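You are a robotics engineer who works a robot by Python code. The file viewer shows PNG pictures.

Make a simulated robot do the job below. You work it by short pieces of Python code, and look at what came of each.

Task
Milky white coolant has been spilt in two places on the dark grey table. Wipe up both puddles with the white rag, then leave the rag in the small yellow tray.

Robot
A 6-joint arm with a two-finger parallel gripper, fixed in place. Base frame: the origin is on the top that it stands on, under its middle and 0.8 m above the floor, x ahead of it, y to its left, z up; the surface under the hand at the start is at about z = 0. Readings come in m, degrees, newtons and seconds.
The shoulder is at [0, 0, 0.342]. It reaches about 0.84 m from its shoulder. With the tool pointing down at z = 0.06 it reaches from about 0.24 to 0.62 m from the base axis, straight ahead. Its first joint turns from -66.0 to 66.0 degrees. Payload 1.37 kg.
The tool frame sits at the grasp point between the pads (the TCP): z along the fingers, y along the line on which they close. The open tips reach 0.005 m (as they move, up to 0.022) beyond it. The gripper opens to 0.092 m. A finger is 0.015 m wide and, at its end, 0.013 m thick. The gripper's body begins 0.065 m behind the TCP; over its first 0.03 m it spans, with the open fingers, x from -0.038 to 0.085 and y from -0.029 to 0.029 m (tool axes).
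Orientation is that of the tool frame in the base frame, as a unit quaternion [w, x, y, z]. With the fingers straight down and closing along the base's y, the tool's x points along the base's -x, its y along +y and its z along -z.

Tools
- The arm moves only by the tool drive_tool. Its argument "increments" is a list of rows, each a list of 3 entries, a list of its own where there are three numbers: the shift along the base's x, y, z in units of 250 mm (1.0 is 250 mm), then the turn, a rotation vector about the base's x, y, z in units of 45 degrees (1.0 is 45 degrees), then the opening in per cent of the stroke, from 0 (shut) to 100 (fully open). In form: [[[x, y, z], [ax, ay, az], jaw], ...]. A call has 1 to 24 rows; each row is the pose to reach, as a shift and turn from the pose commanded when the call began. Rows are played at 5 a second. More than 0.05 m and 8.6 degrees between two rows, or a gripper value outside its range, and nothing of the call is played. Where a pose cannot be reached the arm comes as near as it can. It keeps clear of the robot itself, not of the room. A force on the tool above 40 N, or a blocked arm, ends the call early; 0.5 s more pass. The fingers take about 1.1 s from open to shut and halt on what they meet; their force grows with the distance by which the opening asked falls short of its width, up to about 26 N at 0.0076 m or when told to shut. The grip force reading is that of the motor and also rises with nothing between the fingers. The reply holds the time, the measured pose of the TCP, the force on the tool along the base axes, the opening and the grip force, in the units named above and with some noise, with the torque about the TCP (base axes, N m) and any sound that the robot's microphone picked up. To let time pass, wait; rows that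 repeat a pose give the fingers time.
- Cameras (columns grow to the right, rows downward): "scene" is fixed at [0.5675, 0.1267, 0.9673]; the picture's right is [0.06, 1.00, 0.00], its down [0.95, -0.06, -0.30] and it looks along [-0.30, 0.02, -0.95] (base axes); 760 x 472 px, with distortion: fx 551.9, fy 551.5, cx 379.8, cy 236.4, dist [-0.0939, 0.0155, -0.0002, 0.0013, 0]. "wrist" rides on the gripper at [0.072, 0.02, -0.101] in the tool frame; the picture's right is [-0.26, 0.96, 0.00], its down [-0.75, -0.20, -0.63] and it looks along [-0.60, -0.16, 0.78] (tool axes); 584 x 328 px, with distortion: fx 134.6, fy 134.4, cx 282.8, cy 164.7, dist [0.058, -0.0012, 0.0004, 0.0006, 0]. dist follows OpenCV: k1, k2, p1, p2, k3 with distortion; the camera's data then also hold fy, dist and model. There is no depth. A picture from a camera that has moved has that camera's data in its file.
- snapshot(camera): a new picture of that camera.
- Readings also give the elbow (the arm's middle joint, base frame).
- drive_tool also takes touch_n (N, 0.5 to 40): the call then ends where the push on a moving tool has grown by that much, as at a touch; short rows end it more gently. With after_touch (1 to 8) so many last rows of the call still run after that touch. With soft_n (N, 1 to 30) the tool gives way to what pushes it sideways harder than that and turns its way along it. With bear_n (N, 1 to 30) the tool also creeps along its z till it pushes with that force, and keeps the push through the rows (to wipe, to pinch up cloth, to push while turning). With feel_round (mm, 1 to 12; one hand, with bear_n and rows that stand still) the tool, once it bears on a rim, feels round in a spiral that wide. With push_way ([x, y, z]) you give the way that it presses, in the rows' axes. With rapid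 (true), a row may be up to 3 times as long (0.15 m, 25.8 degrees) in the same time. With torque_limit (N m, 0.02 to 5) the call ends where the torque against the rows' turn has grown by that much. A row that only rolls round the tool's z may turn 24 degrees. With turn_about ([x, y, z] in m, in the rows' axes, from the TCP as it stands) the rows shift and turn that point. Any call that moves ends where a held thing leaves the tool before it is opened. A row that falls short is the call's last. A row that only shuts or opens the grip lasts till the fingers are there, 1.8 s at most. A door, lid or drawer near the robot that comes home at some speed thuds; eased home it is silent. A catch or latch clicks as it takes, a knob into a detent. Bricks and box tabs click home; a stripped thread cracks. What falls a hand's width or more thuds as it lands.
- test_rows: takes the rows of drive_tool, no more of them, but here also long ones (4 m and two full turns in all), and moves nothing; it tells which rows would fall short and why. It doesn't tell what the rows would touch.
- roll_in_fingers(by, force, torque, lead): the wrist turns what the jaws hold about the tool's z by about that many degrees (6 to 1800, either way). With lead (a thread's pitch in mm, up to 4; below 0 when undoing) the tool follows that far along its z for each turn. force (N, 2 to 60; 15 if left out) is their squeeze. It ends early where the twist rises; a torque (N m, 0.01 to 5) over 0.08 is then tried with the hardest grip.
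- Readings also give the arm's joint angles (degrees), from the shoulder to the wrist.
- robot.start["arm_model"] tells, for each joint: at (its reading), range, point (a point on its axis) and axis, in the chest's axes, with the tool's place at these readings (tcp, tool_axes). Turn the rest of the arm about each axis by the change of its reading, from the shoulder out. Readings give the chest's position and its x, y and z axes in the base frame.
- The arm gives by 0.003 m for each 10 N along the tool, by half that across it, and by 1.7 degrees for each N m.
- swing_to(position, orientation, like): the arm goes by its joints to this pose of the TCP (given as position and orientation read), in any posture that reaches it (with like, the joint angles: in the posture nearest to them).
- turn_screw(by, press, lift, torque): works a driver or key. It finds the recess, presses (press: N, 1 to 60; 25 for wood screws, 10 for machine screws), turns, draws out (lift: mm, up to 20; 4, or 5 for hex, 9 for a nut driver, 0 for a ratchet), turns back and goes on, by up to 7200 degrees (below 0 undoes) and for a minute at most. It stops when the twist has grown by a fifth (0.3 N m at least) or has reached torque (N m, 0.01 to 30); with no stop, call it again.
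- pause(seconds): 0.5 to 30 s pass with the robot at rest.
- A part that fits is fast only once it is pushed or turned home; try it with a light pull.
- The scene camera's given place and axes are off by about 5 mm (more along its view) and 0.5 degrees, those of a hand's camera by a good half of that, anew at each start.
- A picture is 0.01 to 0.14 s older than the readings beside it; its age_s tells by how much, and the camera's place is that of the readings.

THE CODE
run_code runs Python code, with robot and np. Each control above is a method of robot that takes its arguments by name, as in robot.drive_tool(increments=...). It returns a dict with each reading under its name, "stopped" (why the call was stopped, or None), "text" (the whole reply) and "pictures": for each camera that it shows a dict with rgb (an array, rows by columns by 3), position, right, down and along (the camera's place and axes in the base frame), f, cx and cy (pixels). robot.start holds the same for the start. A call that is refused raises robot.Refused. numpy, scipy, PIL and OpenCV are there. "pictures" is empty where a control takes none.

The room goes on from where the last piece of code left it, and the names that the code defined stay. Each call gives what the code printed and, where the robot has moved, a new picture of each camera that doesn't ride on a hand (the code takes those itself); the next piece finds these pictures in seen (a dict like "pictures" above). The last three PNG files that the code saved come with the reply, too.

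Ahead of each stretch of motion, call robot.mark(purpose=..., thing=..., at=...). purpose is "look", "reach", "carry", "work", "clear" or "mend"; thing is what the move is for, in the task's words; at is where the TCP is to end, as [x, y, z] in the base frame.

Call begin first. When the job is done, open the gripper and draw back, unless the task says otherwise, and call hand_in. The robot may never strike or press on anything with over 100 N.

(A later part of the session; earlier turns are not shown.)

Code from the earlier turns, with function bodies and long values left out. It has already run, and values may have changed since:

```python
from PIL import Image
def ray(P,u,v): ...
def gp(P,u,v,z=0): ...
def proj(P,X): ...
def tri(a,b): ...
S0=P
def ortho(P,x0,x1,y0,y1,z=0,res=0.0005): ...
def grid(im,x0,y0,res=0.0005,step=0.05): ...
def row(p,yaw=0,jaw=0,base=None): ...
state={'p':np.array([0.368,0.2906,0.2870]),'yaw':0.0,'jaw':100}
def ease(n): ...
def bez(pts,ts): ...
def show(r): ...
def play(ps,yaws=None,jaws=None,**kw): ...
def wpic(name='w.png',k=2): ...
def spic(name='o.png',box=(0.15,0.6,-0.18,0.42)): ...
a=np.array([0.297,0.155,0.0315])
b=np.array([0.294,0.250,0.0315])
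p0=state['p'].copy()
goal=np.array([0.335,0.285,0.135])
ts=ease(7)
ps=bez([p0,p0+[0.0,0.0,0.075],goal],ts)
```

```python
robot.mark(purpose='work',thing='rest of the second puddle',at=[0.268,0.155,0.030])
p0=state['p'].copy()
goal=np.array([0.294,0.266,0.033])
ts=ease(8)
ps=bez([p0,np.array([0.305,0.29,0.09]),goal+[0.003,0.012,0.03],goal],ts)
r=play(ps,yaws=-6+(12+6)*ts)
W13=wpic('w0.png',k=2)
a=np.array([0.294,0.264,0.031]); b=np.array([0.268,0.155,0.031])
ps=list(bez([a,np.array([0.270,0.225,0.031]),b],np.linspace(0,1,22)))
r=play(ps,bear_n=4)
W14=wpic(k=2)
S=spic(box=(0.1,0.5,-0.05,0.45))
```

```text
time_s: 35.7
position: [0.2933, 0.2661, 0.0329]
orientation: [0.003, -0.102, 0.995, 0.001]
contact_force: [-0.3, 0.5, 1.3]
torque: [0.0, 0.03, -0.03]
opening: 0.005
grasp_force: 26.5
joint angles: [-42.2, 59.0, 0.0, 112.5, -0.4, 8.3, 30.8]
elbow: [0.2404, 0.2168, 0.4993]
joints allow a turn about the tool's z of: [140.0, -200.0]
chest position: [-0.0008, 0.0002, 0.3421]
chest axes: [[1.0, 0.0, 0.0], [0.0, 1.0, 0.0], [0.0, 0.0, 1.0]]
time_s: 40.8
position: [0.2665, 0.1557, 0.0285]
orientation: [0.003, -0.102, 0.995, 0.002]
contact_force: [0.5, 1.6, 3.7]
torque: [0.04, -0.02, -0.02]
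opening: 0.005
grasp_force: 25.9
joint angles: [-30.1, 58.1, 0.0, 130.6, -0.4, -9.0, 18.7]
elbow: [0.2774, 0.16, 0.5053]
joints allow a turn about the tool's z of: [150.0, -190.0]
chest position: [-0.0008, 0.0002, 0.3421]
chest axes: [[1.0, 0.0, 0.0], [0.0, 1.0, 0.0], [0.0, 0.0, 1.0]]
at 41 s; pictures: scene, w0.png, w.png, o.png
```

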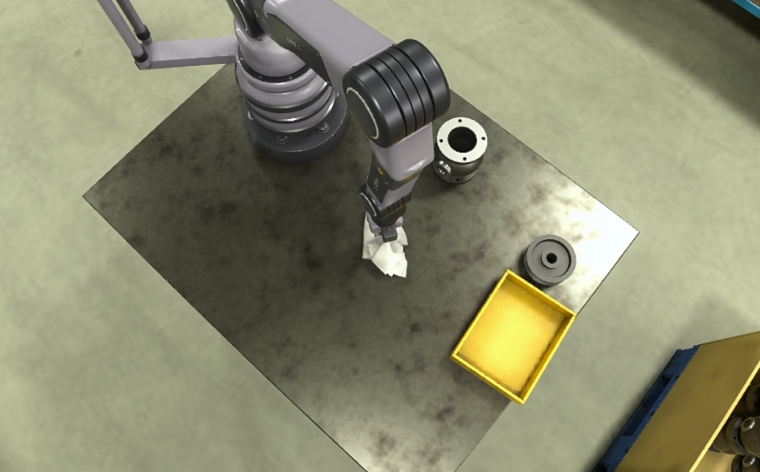

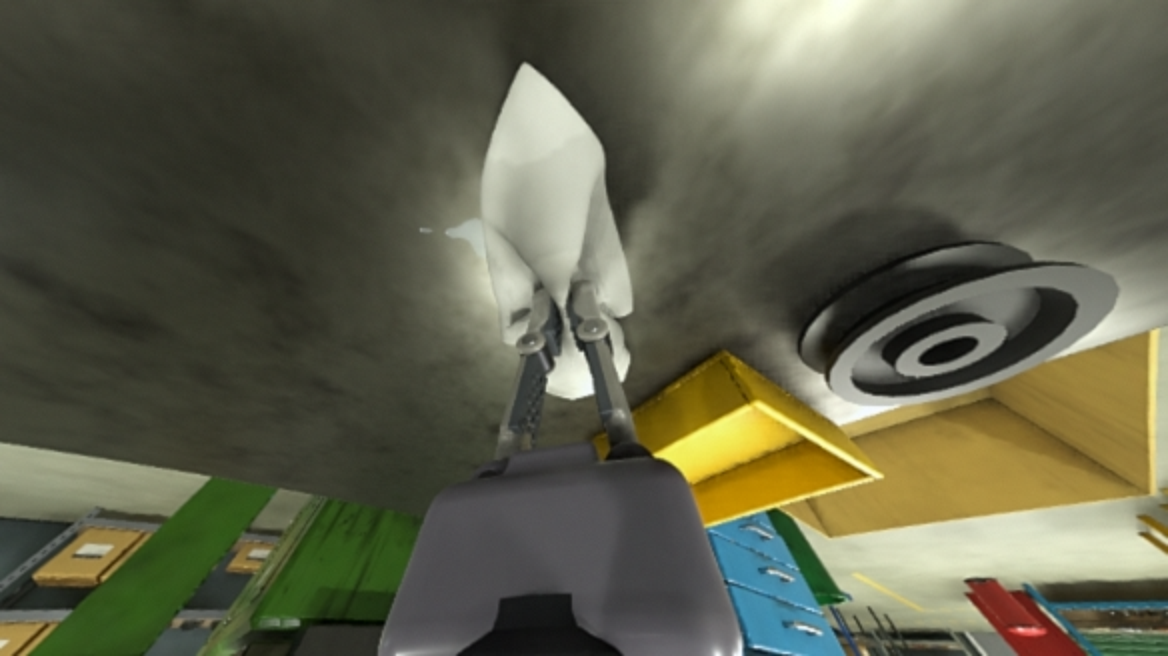

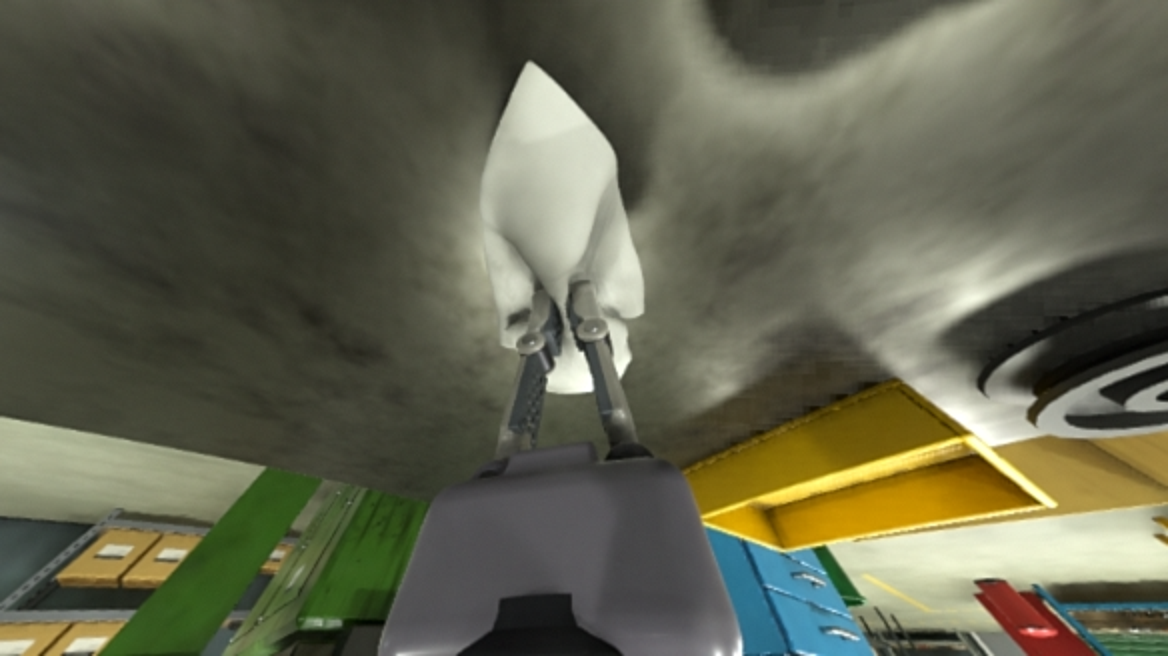

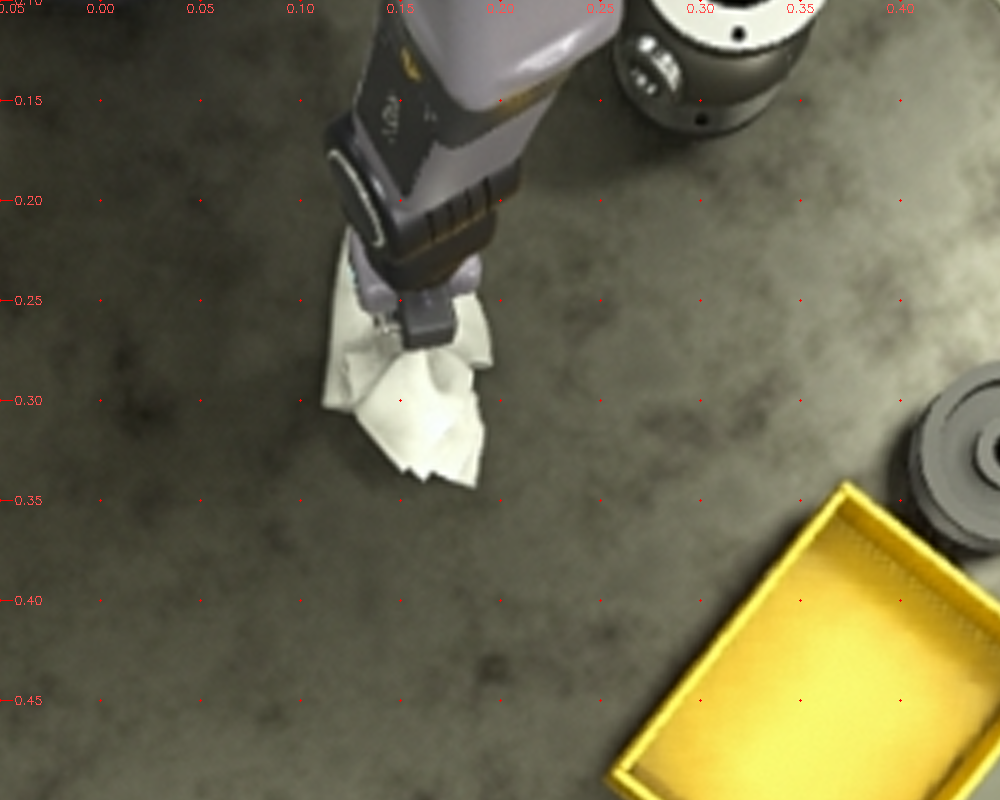

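```python
robot.mark(purpose='carry',thing='white rag',at=[0.463,0.363,0.045])
p0=state['p'].copy()
goal=np.array([0.365,0.260,0.145])
ts=ease(9)
ps=bez([p0,p0+[0.005,0.005,0.10],goal],ts)
r=play(ps,yaws=12+(-6-12)*ts)
W15=wpic(k=2)
S=spic(box=(0.1,0.6,-0.15,0.5))
```

```text
time_s: 43.1
position: [0.3665, 0.2585, 0.1444]
orientation: [0.0, 0.05, 0.999, -0.003]
contact_force: [-0.3, 0.7, -0.1]
torque: [0.0, 0.01, 0.03]
opening: 0.005
grasp_force: 25.8
joint angles: [-35.3, 46.6, 0.0, 103.3, -0.2, 30.2, 41.3]
elbow: [0.2321, 0.1642, 0.5668]
joints allow a turn about the tool's z of: [130.0, -210.0]
chest position: [-0.0008, 0.0002, 0.3421]
chest axes: [[1.0, 0.0, 0.0], [0.0, 1.0, 0.0], [0.0, 0.0, 1.0]]
at 44 s; pictures: scene, w.png, o.png
```

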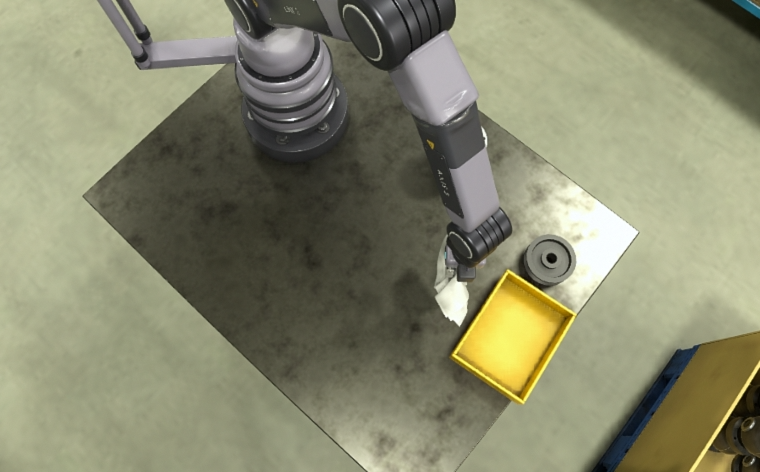

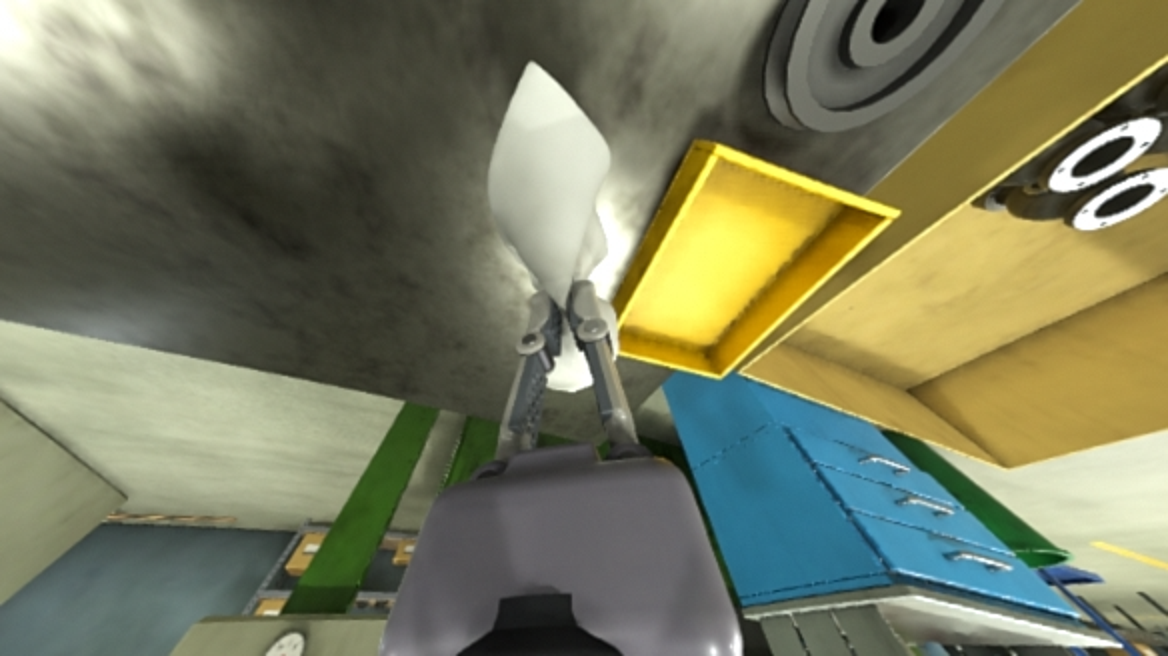

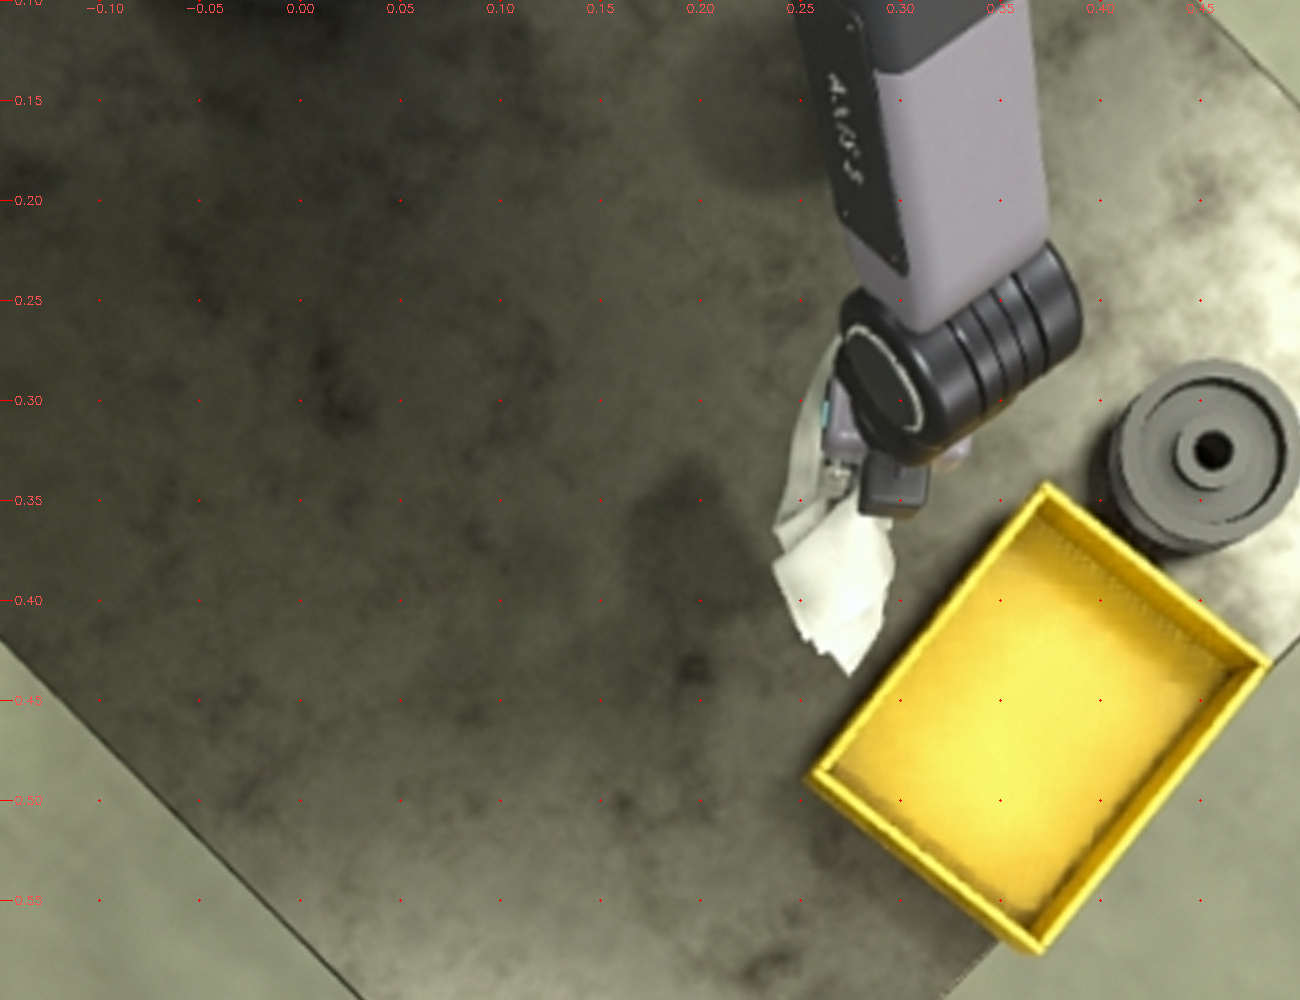

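```python
robot.mark(purpose='carry',thing='white rag',at=[0.461,0.363,0.042])
p0=state['p'].copy()
goal=np.array([0.461,0.363,0.042])
ts=ease(12)
ps=bez([p0,np.array([0.455,0.356,0.17]),goal+[0,0,0.115],goal],ts)
r=play(ps,yaws=-6+(-18+6)*np.minimum(1,ts*1.5))
W16=wpic(k=2)
S=spic(box=(0.1,0.62,-0.15,0.52))
a=ortho(S0,0.15,0.45,-0.15,0.32).astype(float);b=ortho(S,0.15,0.45,-0.15,0.32).astype(float)
Image.fromarray(np.clip(np.vstack([b*2-40,128+(b-a)*4]),0,255).astype(np.uint8)).save('d.png')
```

```text
time_s: 46.7
position: [0.4621, 0.3623, 0.0412]
orientation: [-0.001, 0.157, 0.988, -0.001]
contact_force: [0.4, -0.3, 1.3]
torque: [0.04, -0.01, 0.06]
opening: 0.005
grasp_force: 26.2
joint angles: [-38.1, 76.2, 0.0, 55.2, -0.1, 48.7, 56.3]
elbow: [0.2821, 0.2213, 0.3986]
joints allow a turn about the tool's z of: [110.0, -220.0]
chest position: [-0.0008, 0.0002, 0.3421]
chest axes: [[1.0, 0.0, 0.0], [0.0, 1.0, 0.0], [0.0, 0.0, 1.0]]
at 47 s; pictures: scene, w.png, o.png, d.png
```

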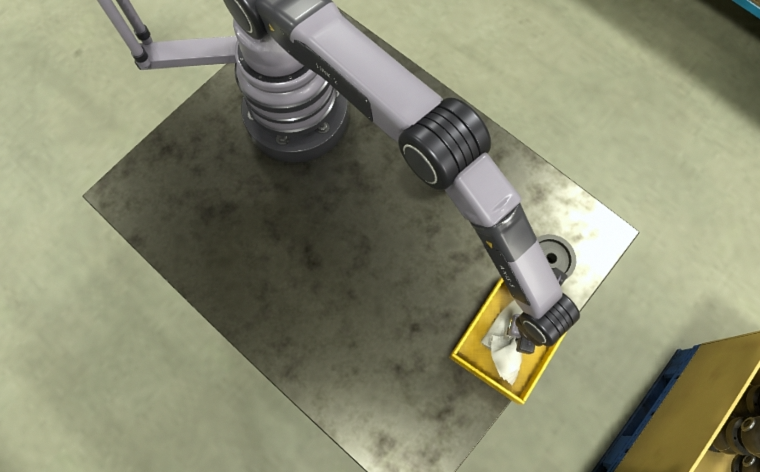

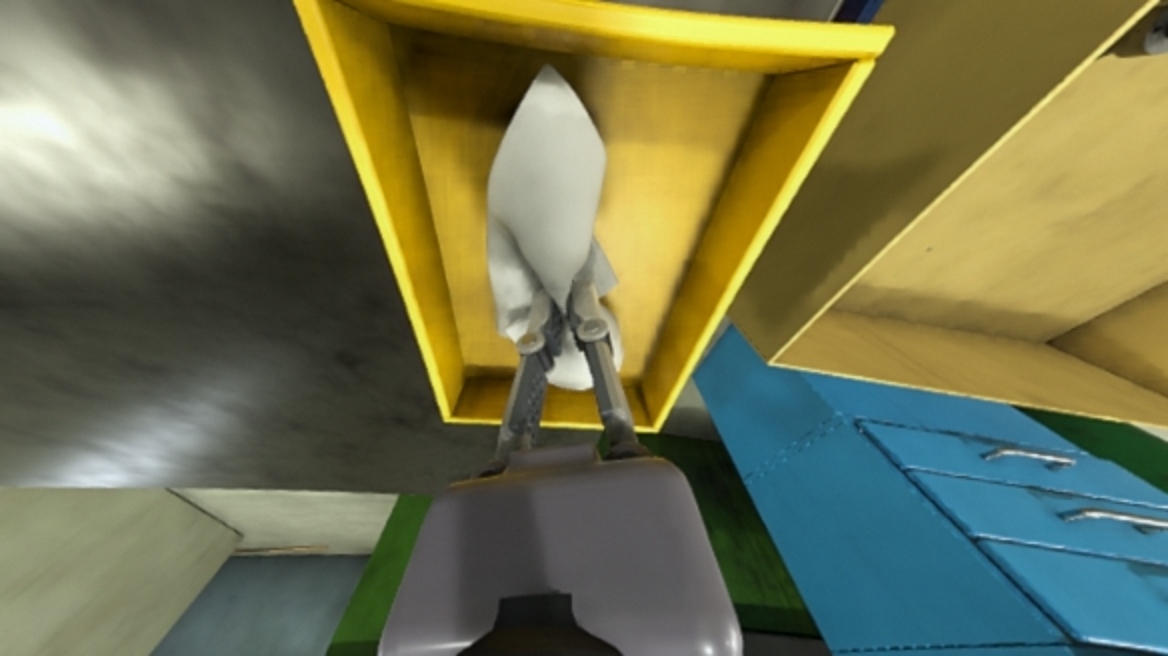

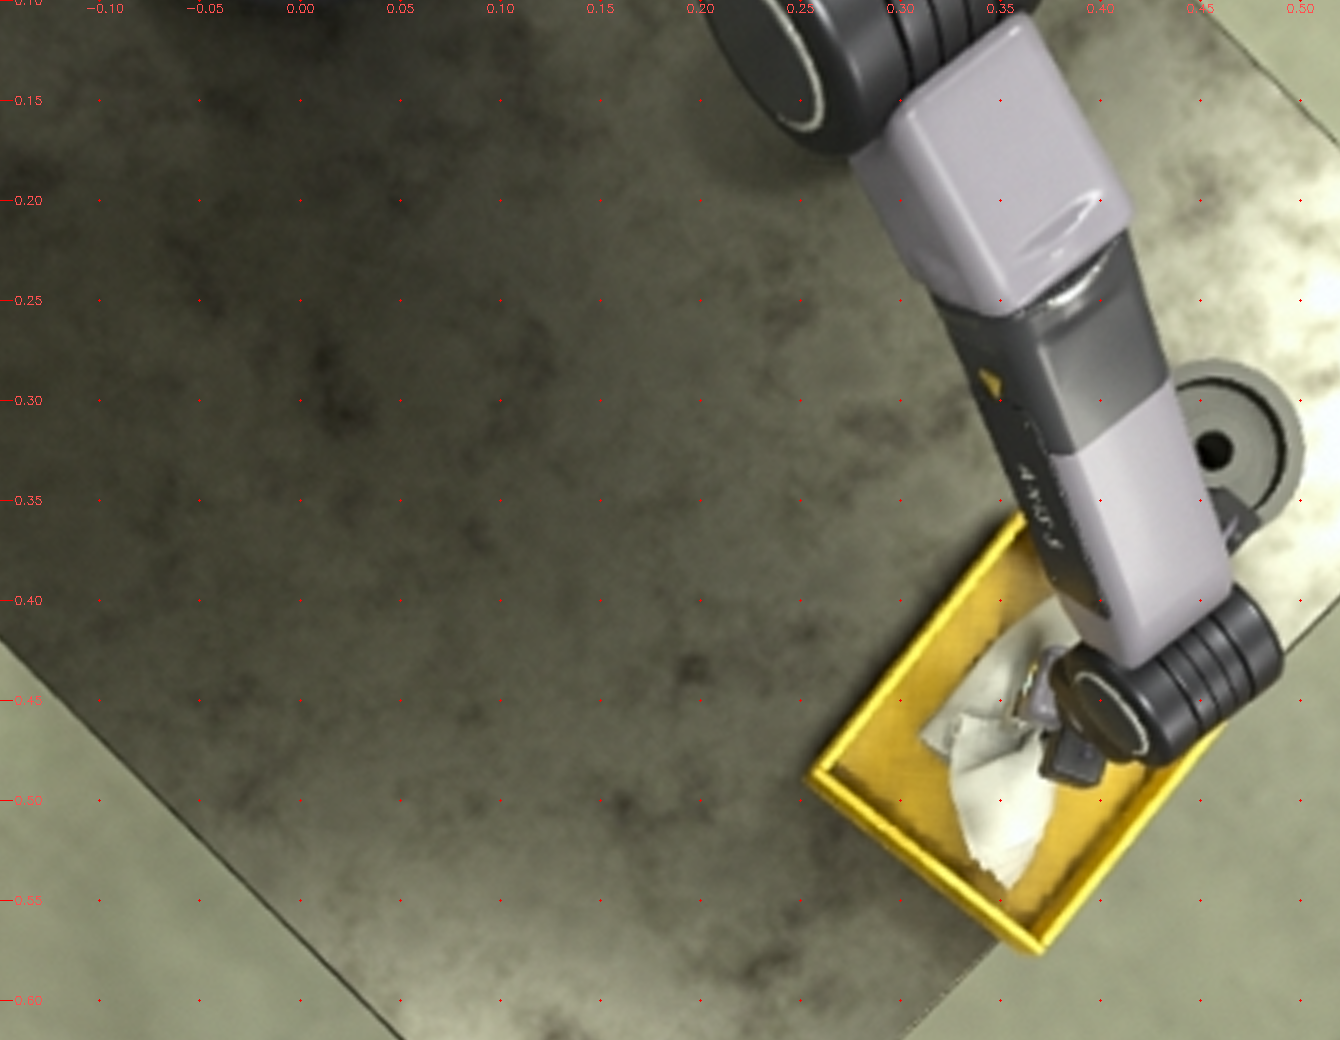

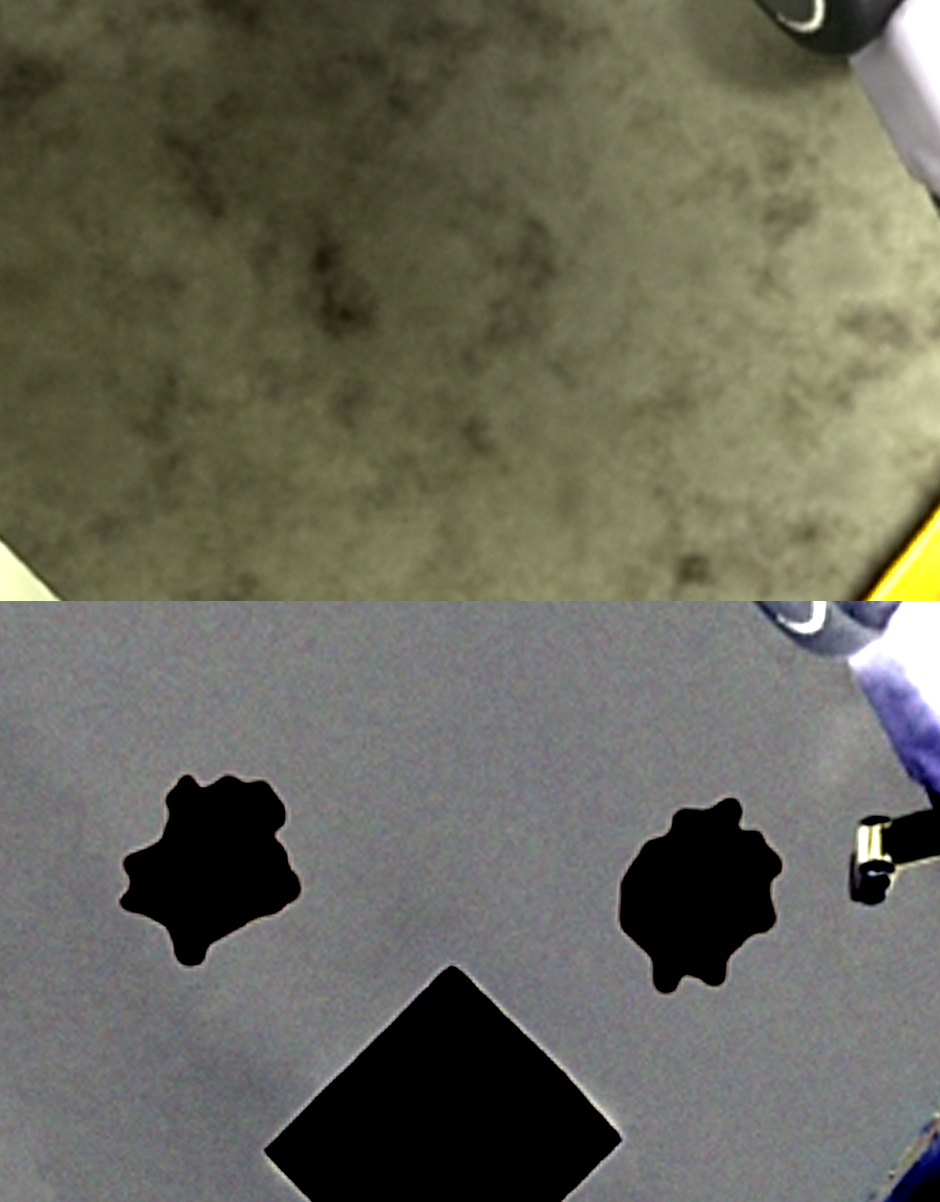

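```python
goal=np.array([0.41,0.30,0.20])
robot.mark(purpose='clear',thing='white rag',at=[float(v) for v in goal])
p0=state['p'].copy()
ts=ease(10)
ps=[p0,p0,p0+[0,0,0.002]]+list(bez([p0+[0,0,0.002],p0+[0,0,0.13],goal],ts))
jaws=[20,40,50]+list(50+50*np.clip((ts-0.1)/0.6,0,1))
r=play(ps,jaws=jaws)
W17=wpic(k=2)
S=spic(box=(0.05,0.62,-0.15,0.55))
```

```text
time_s: 50.0
position: [0.412, 0.2993, 0.1997]
orientation: [0.002, 0.158, 0.987, 0.001]
contact_force: [0.7, -0.2, -0.2]
torque: [0.01, 0.03, 0.04]
opening: 0.0918
grasp_force: 0.1
joint angles: [-36.1, 46.9, 0.0, 86.6, -0.1, 46.3, 54.2]
elbow: [0.2306, 0.169, 0.5641]
joints allow a turn about the tool's z of: [110.0, -220.0]
chest position: [-0.0008, 0.0002, 0.3421]
chest axes: [[1.0, 0.0, 0.0], [0.0, 1.0, 0.0], [0.0, 0.0, 1.0]]
at 50 s; pictures: scene, w.png, o.png
```

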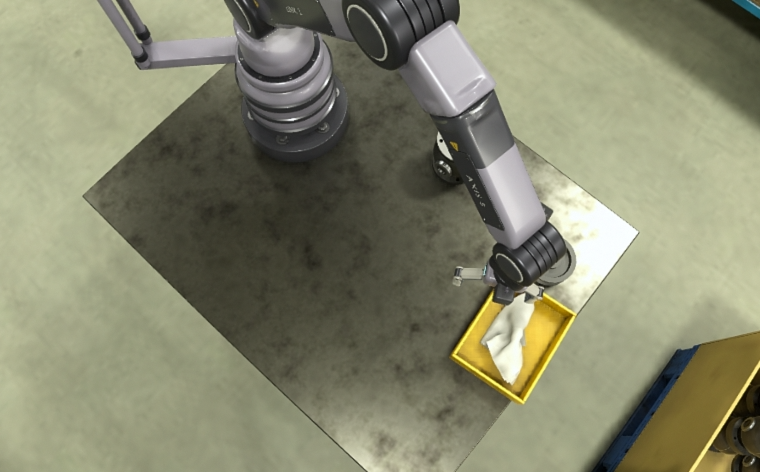

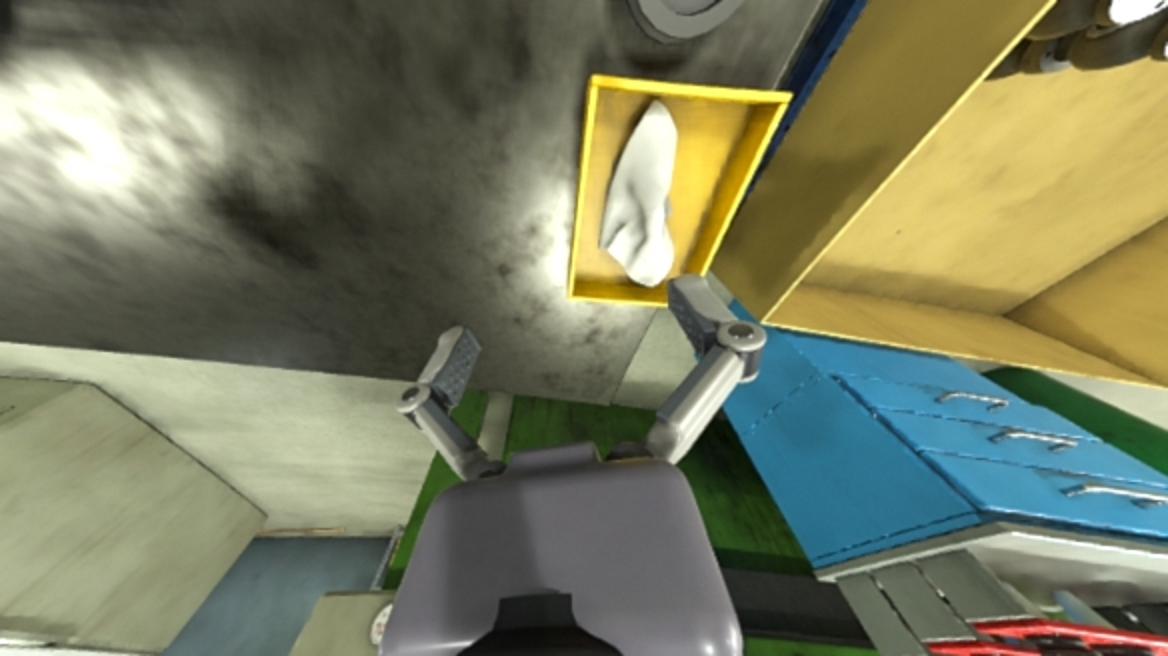

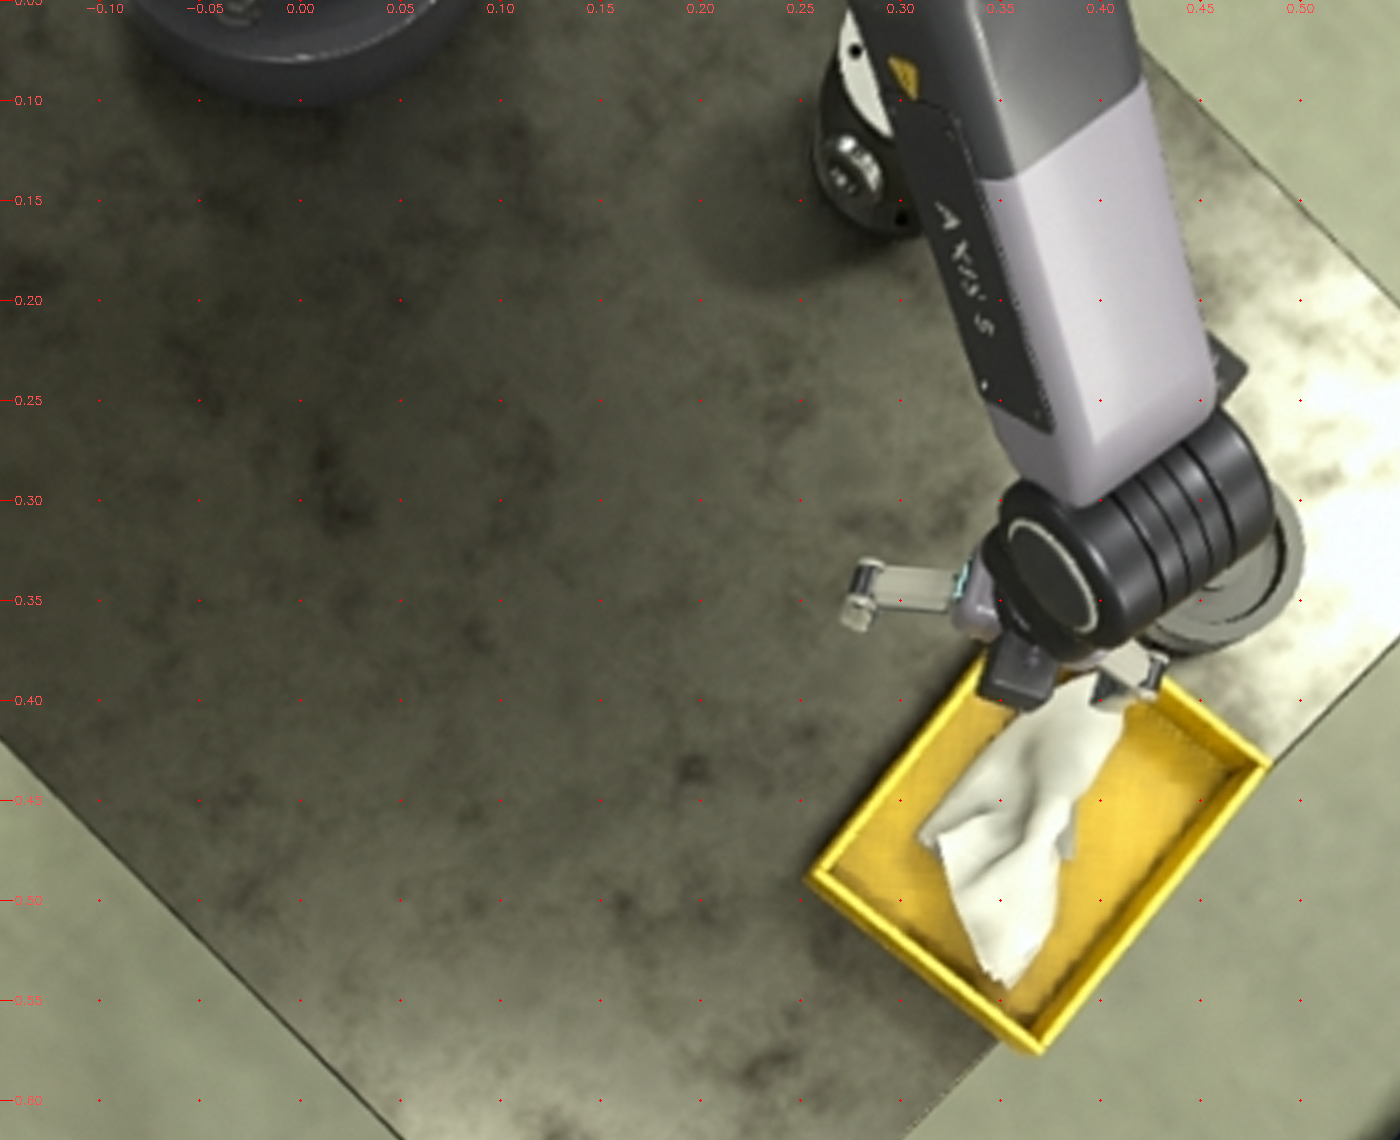

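Request:
hand_in()

```text
Handed in.
```

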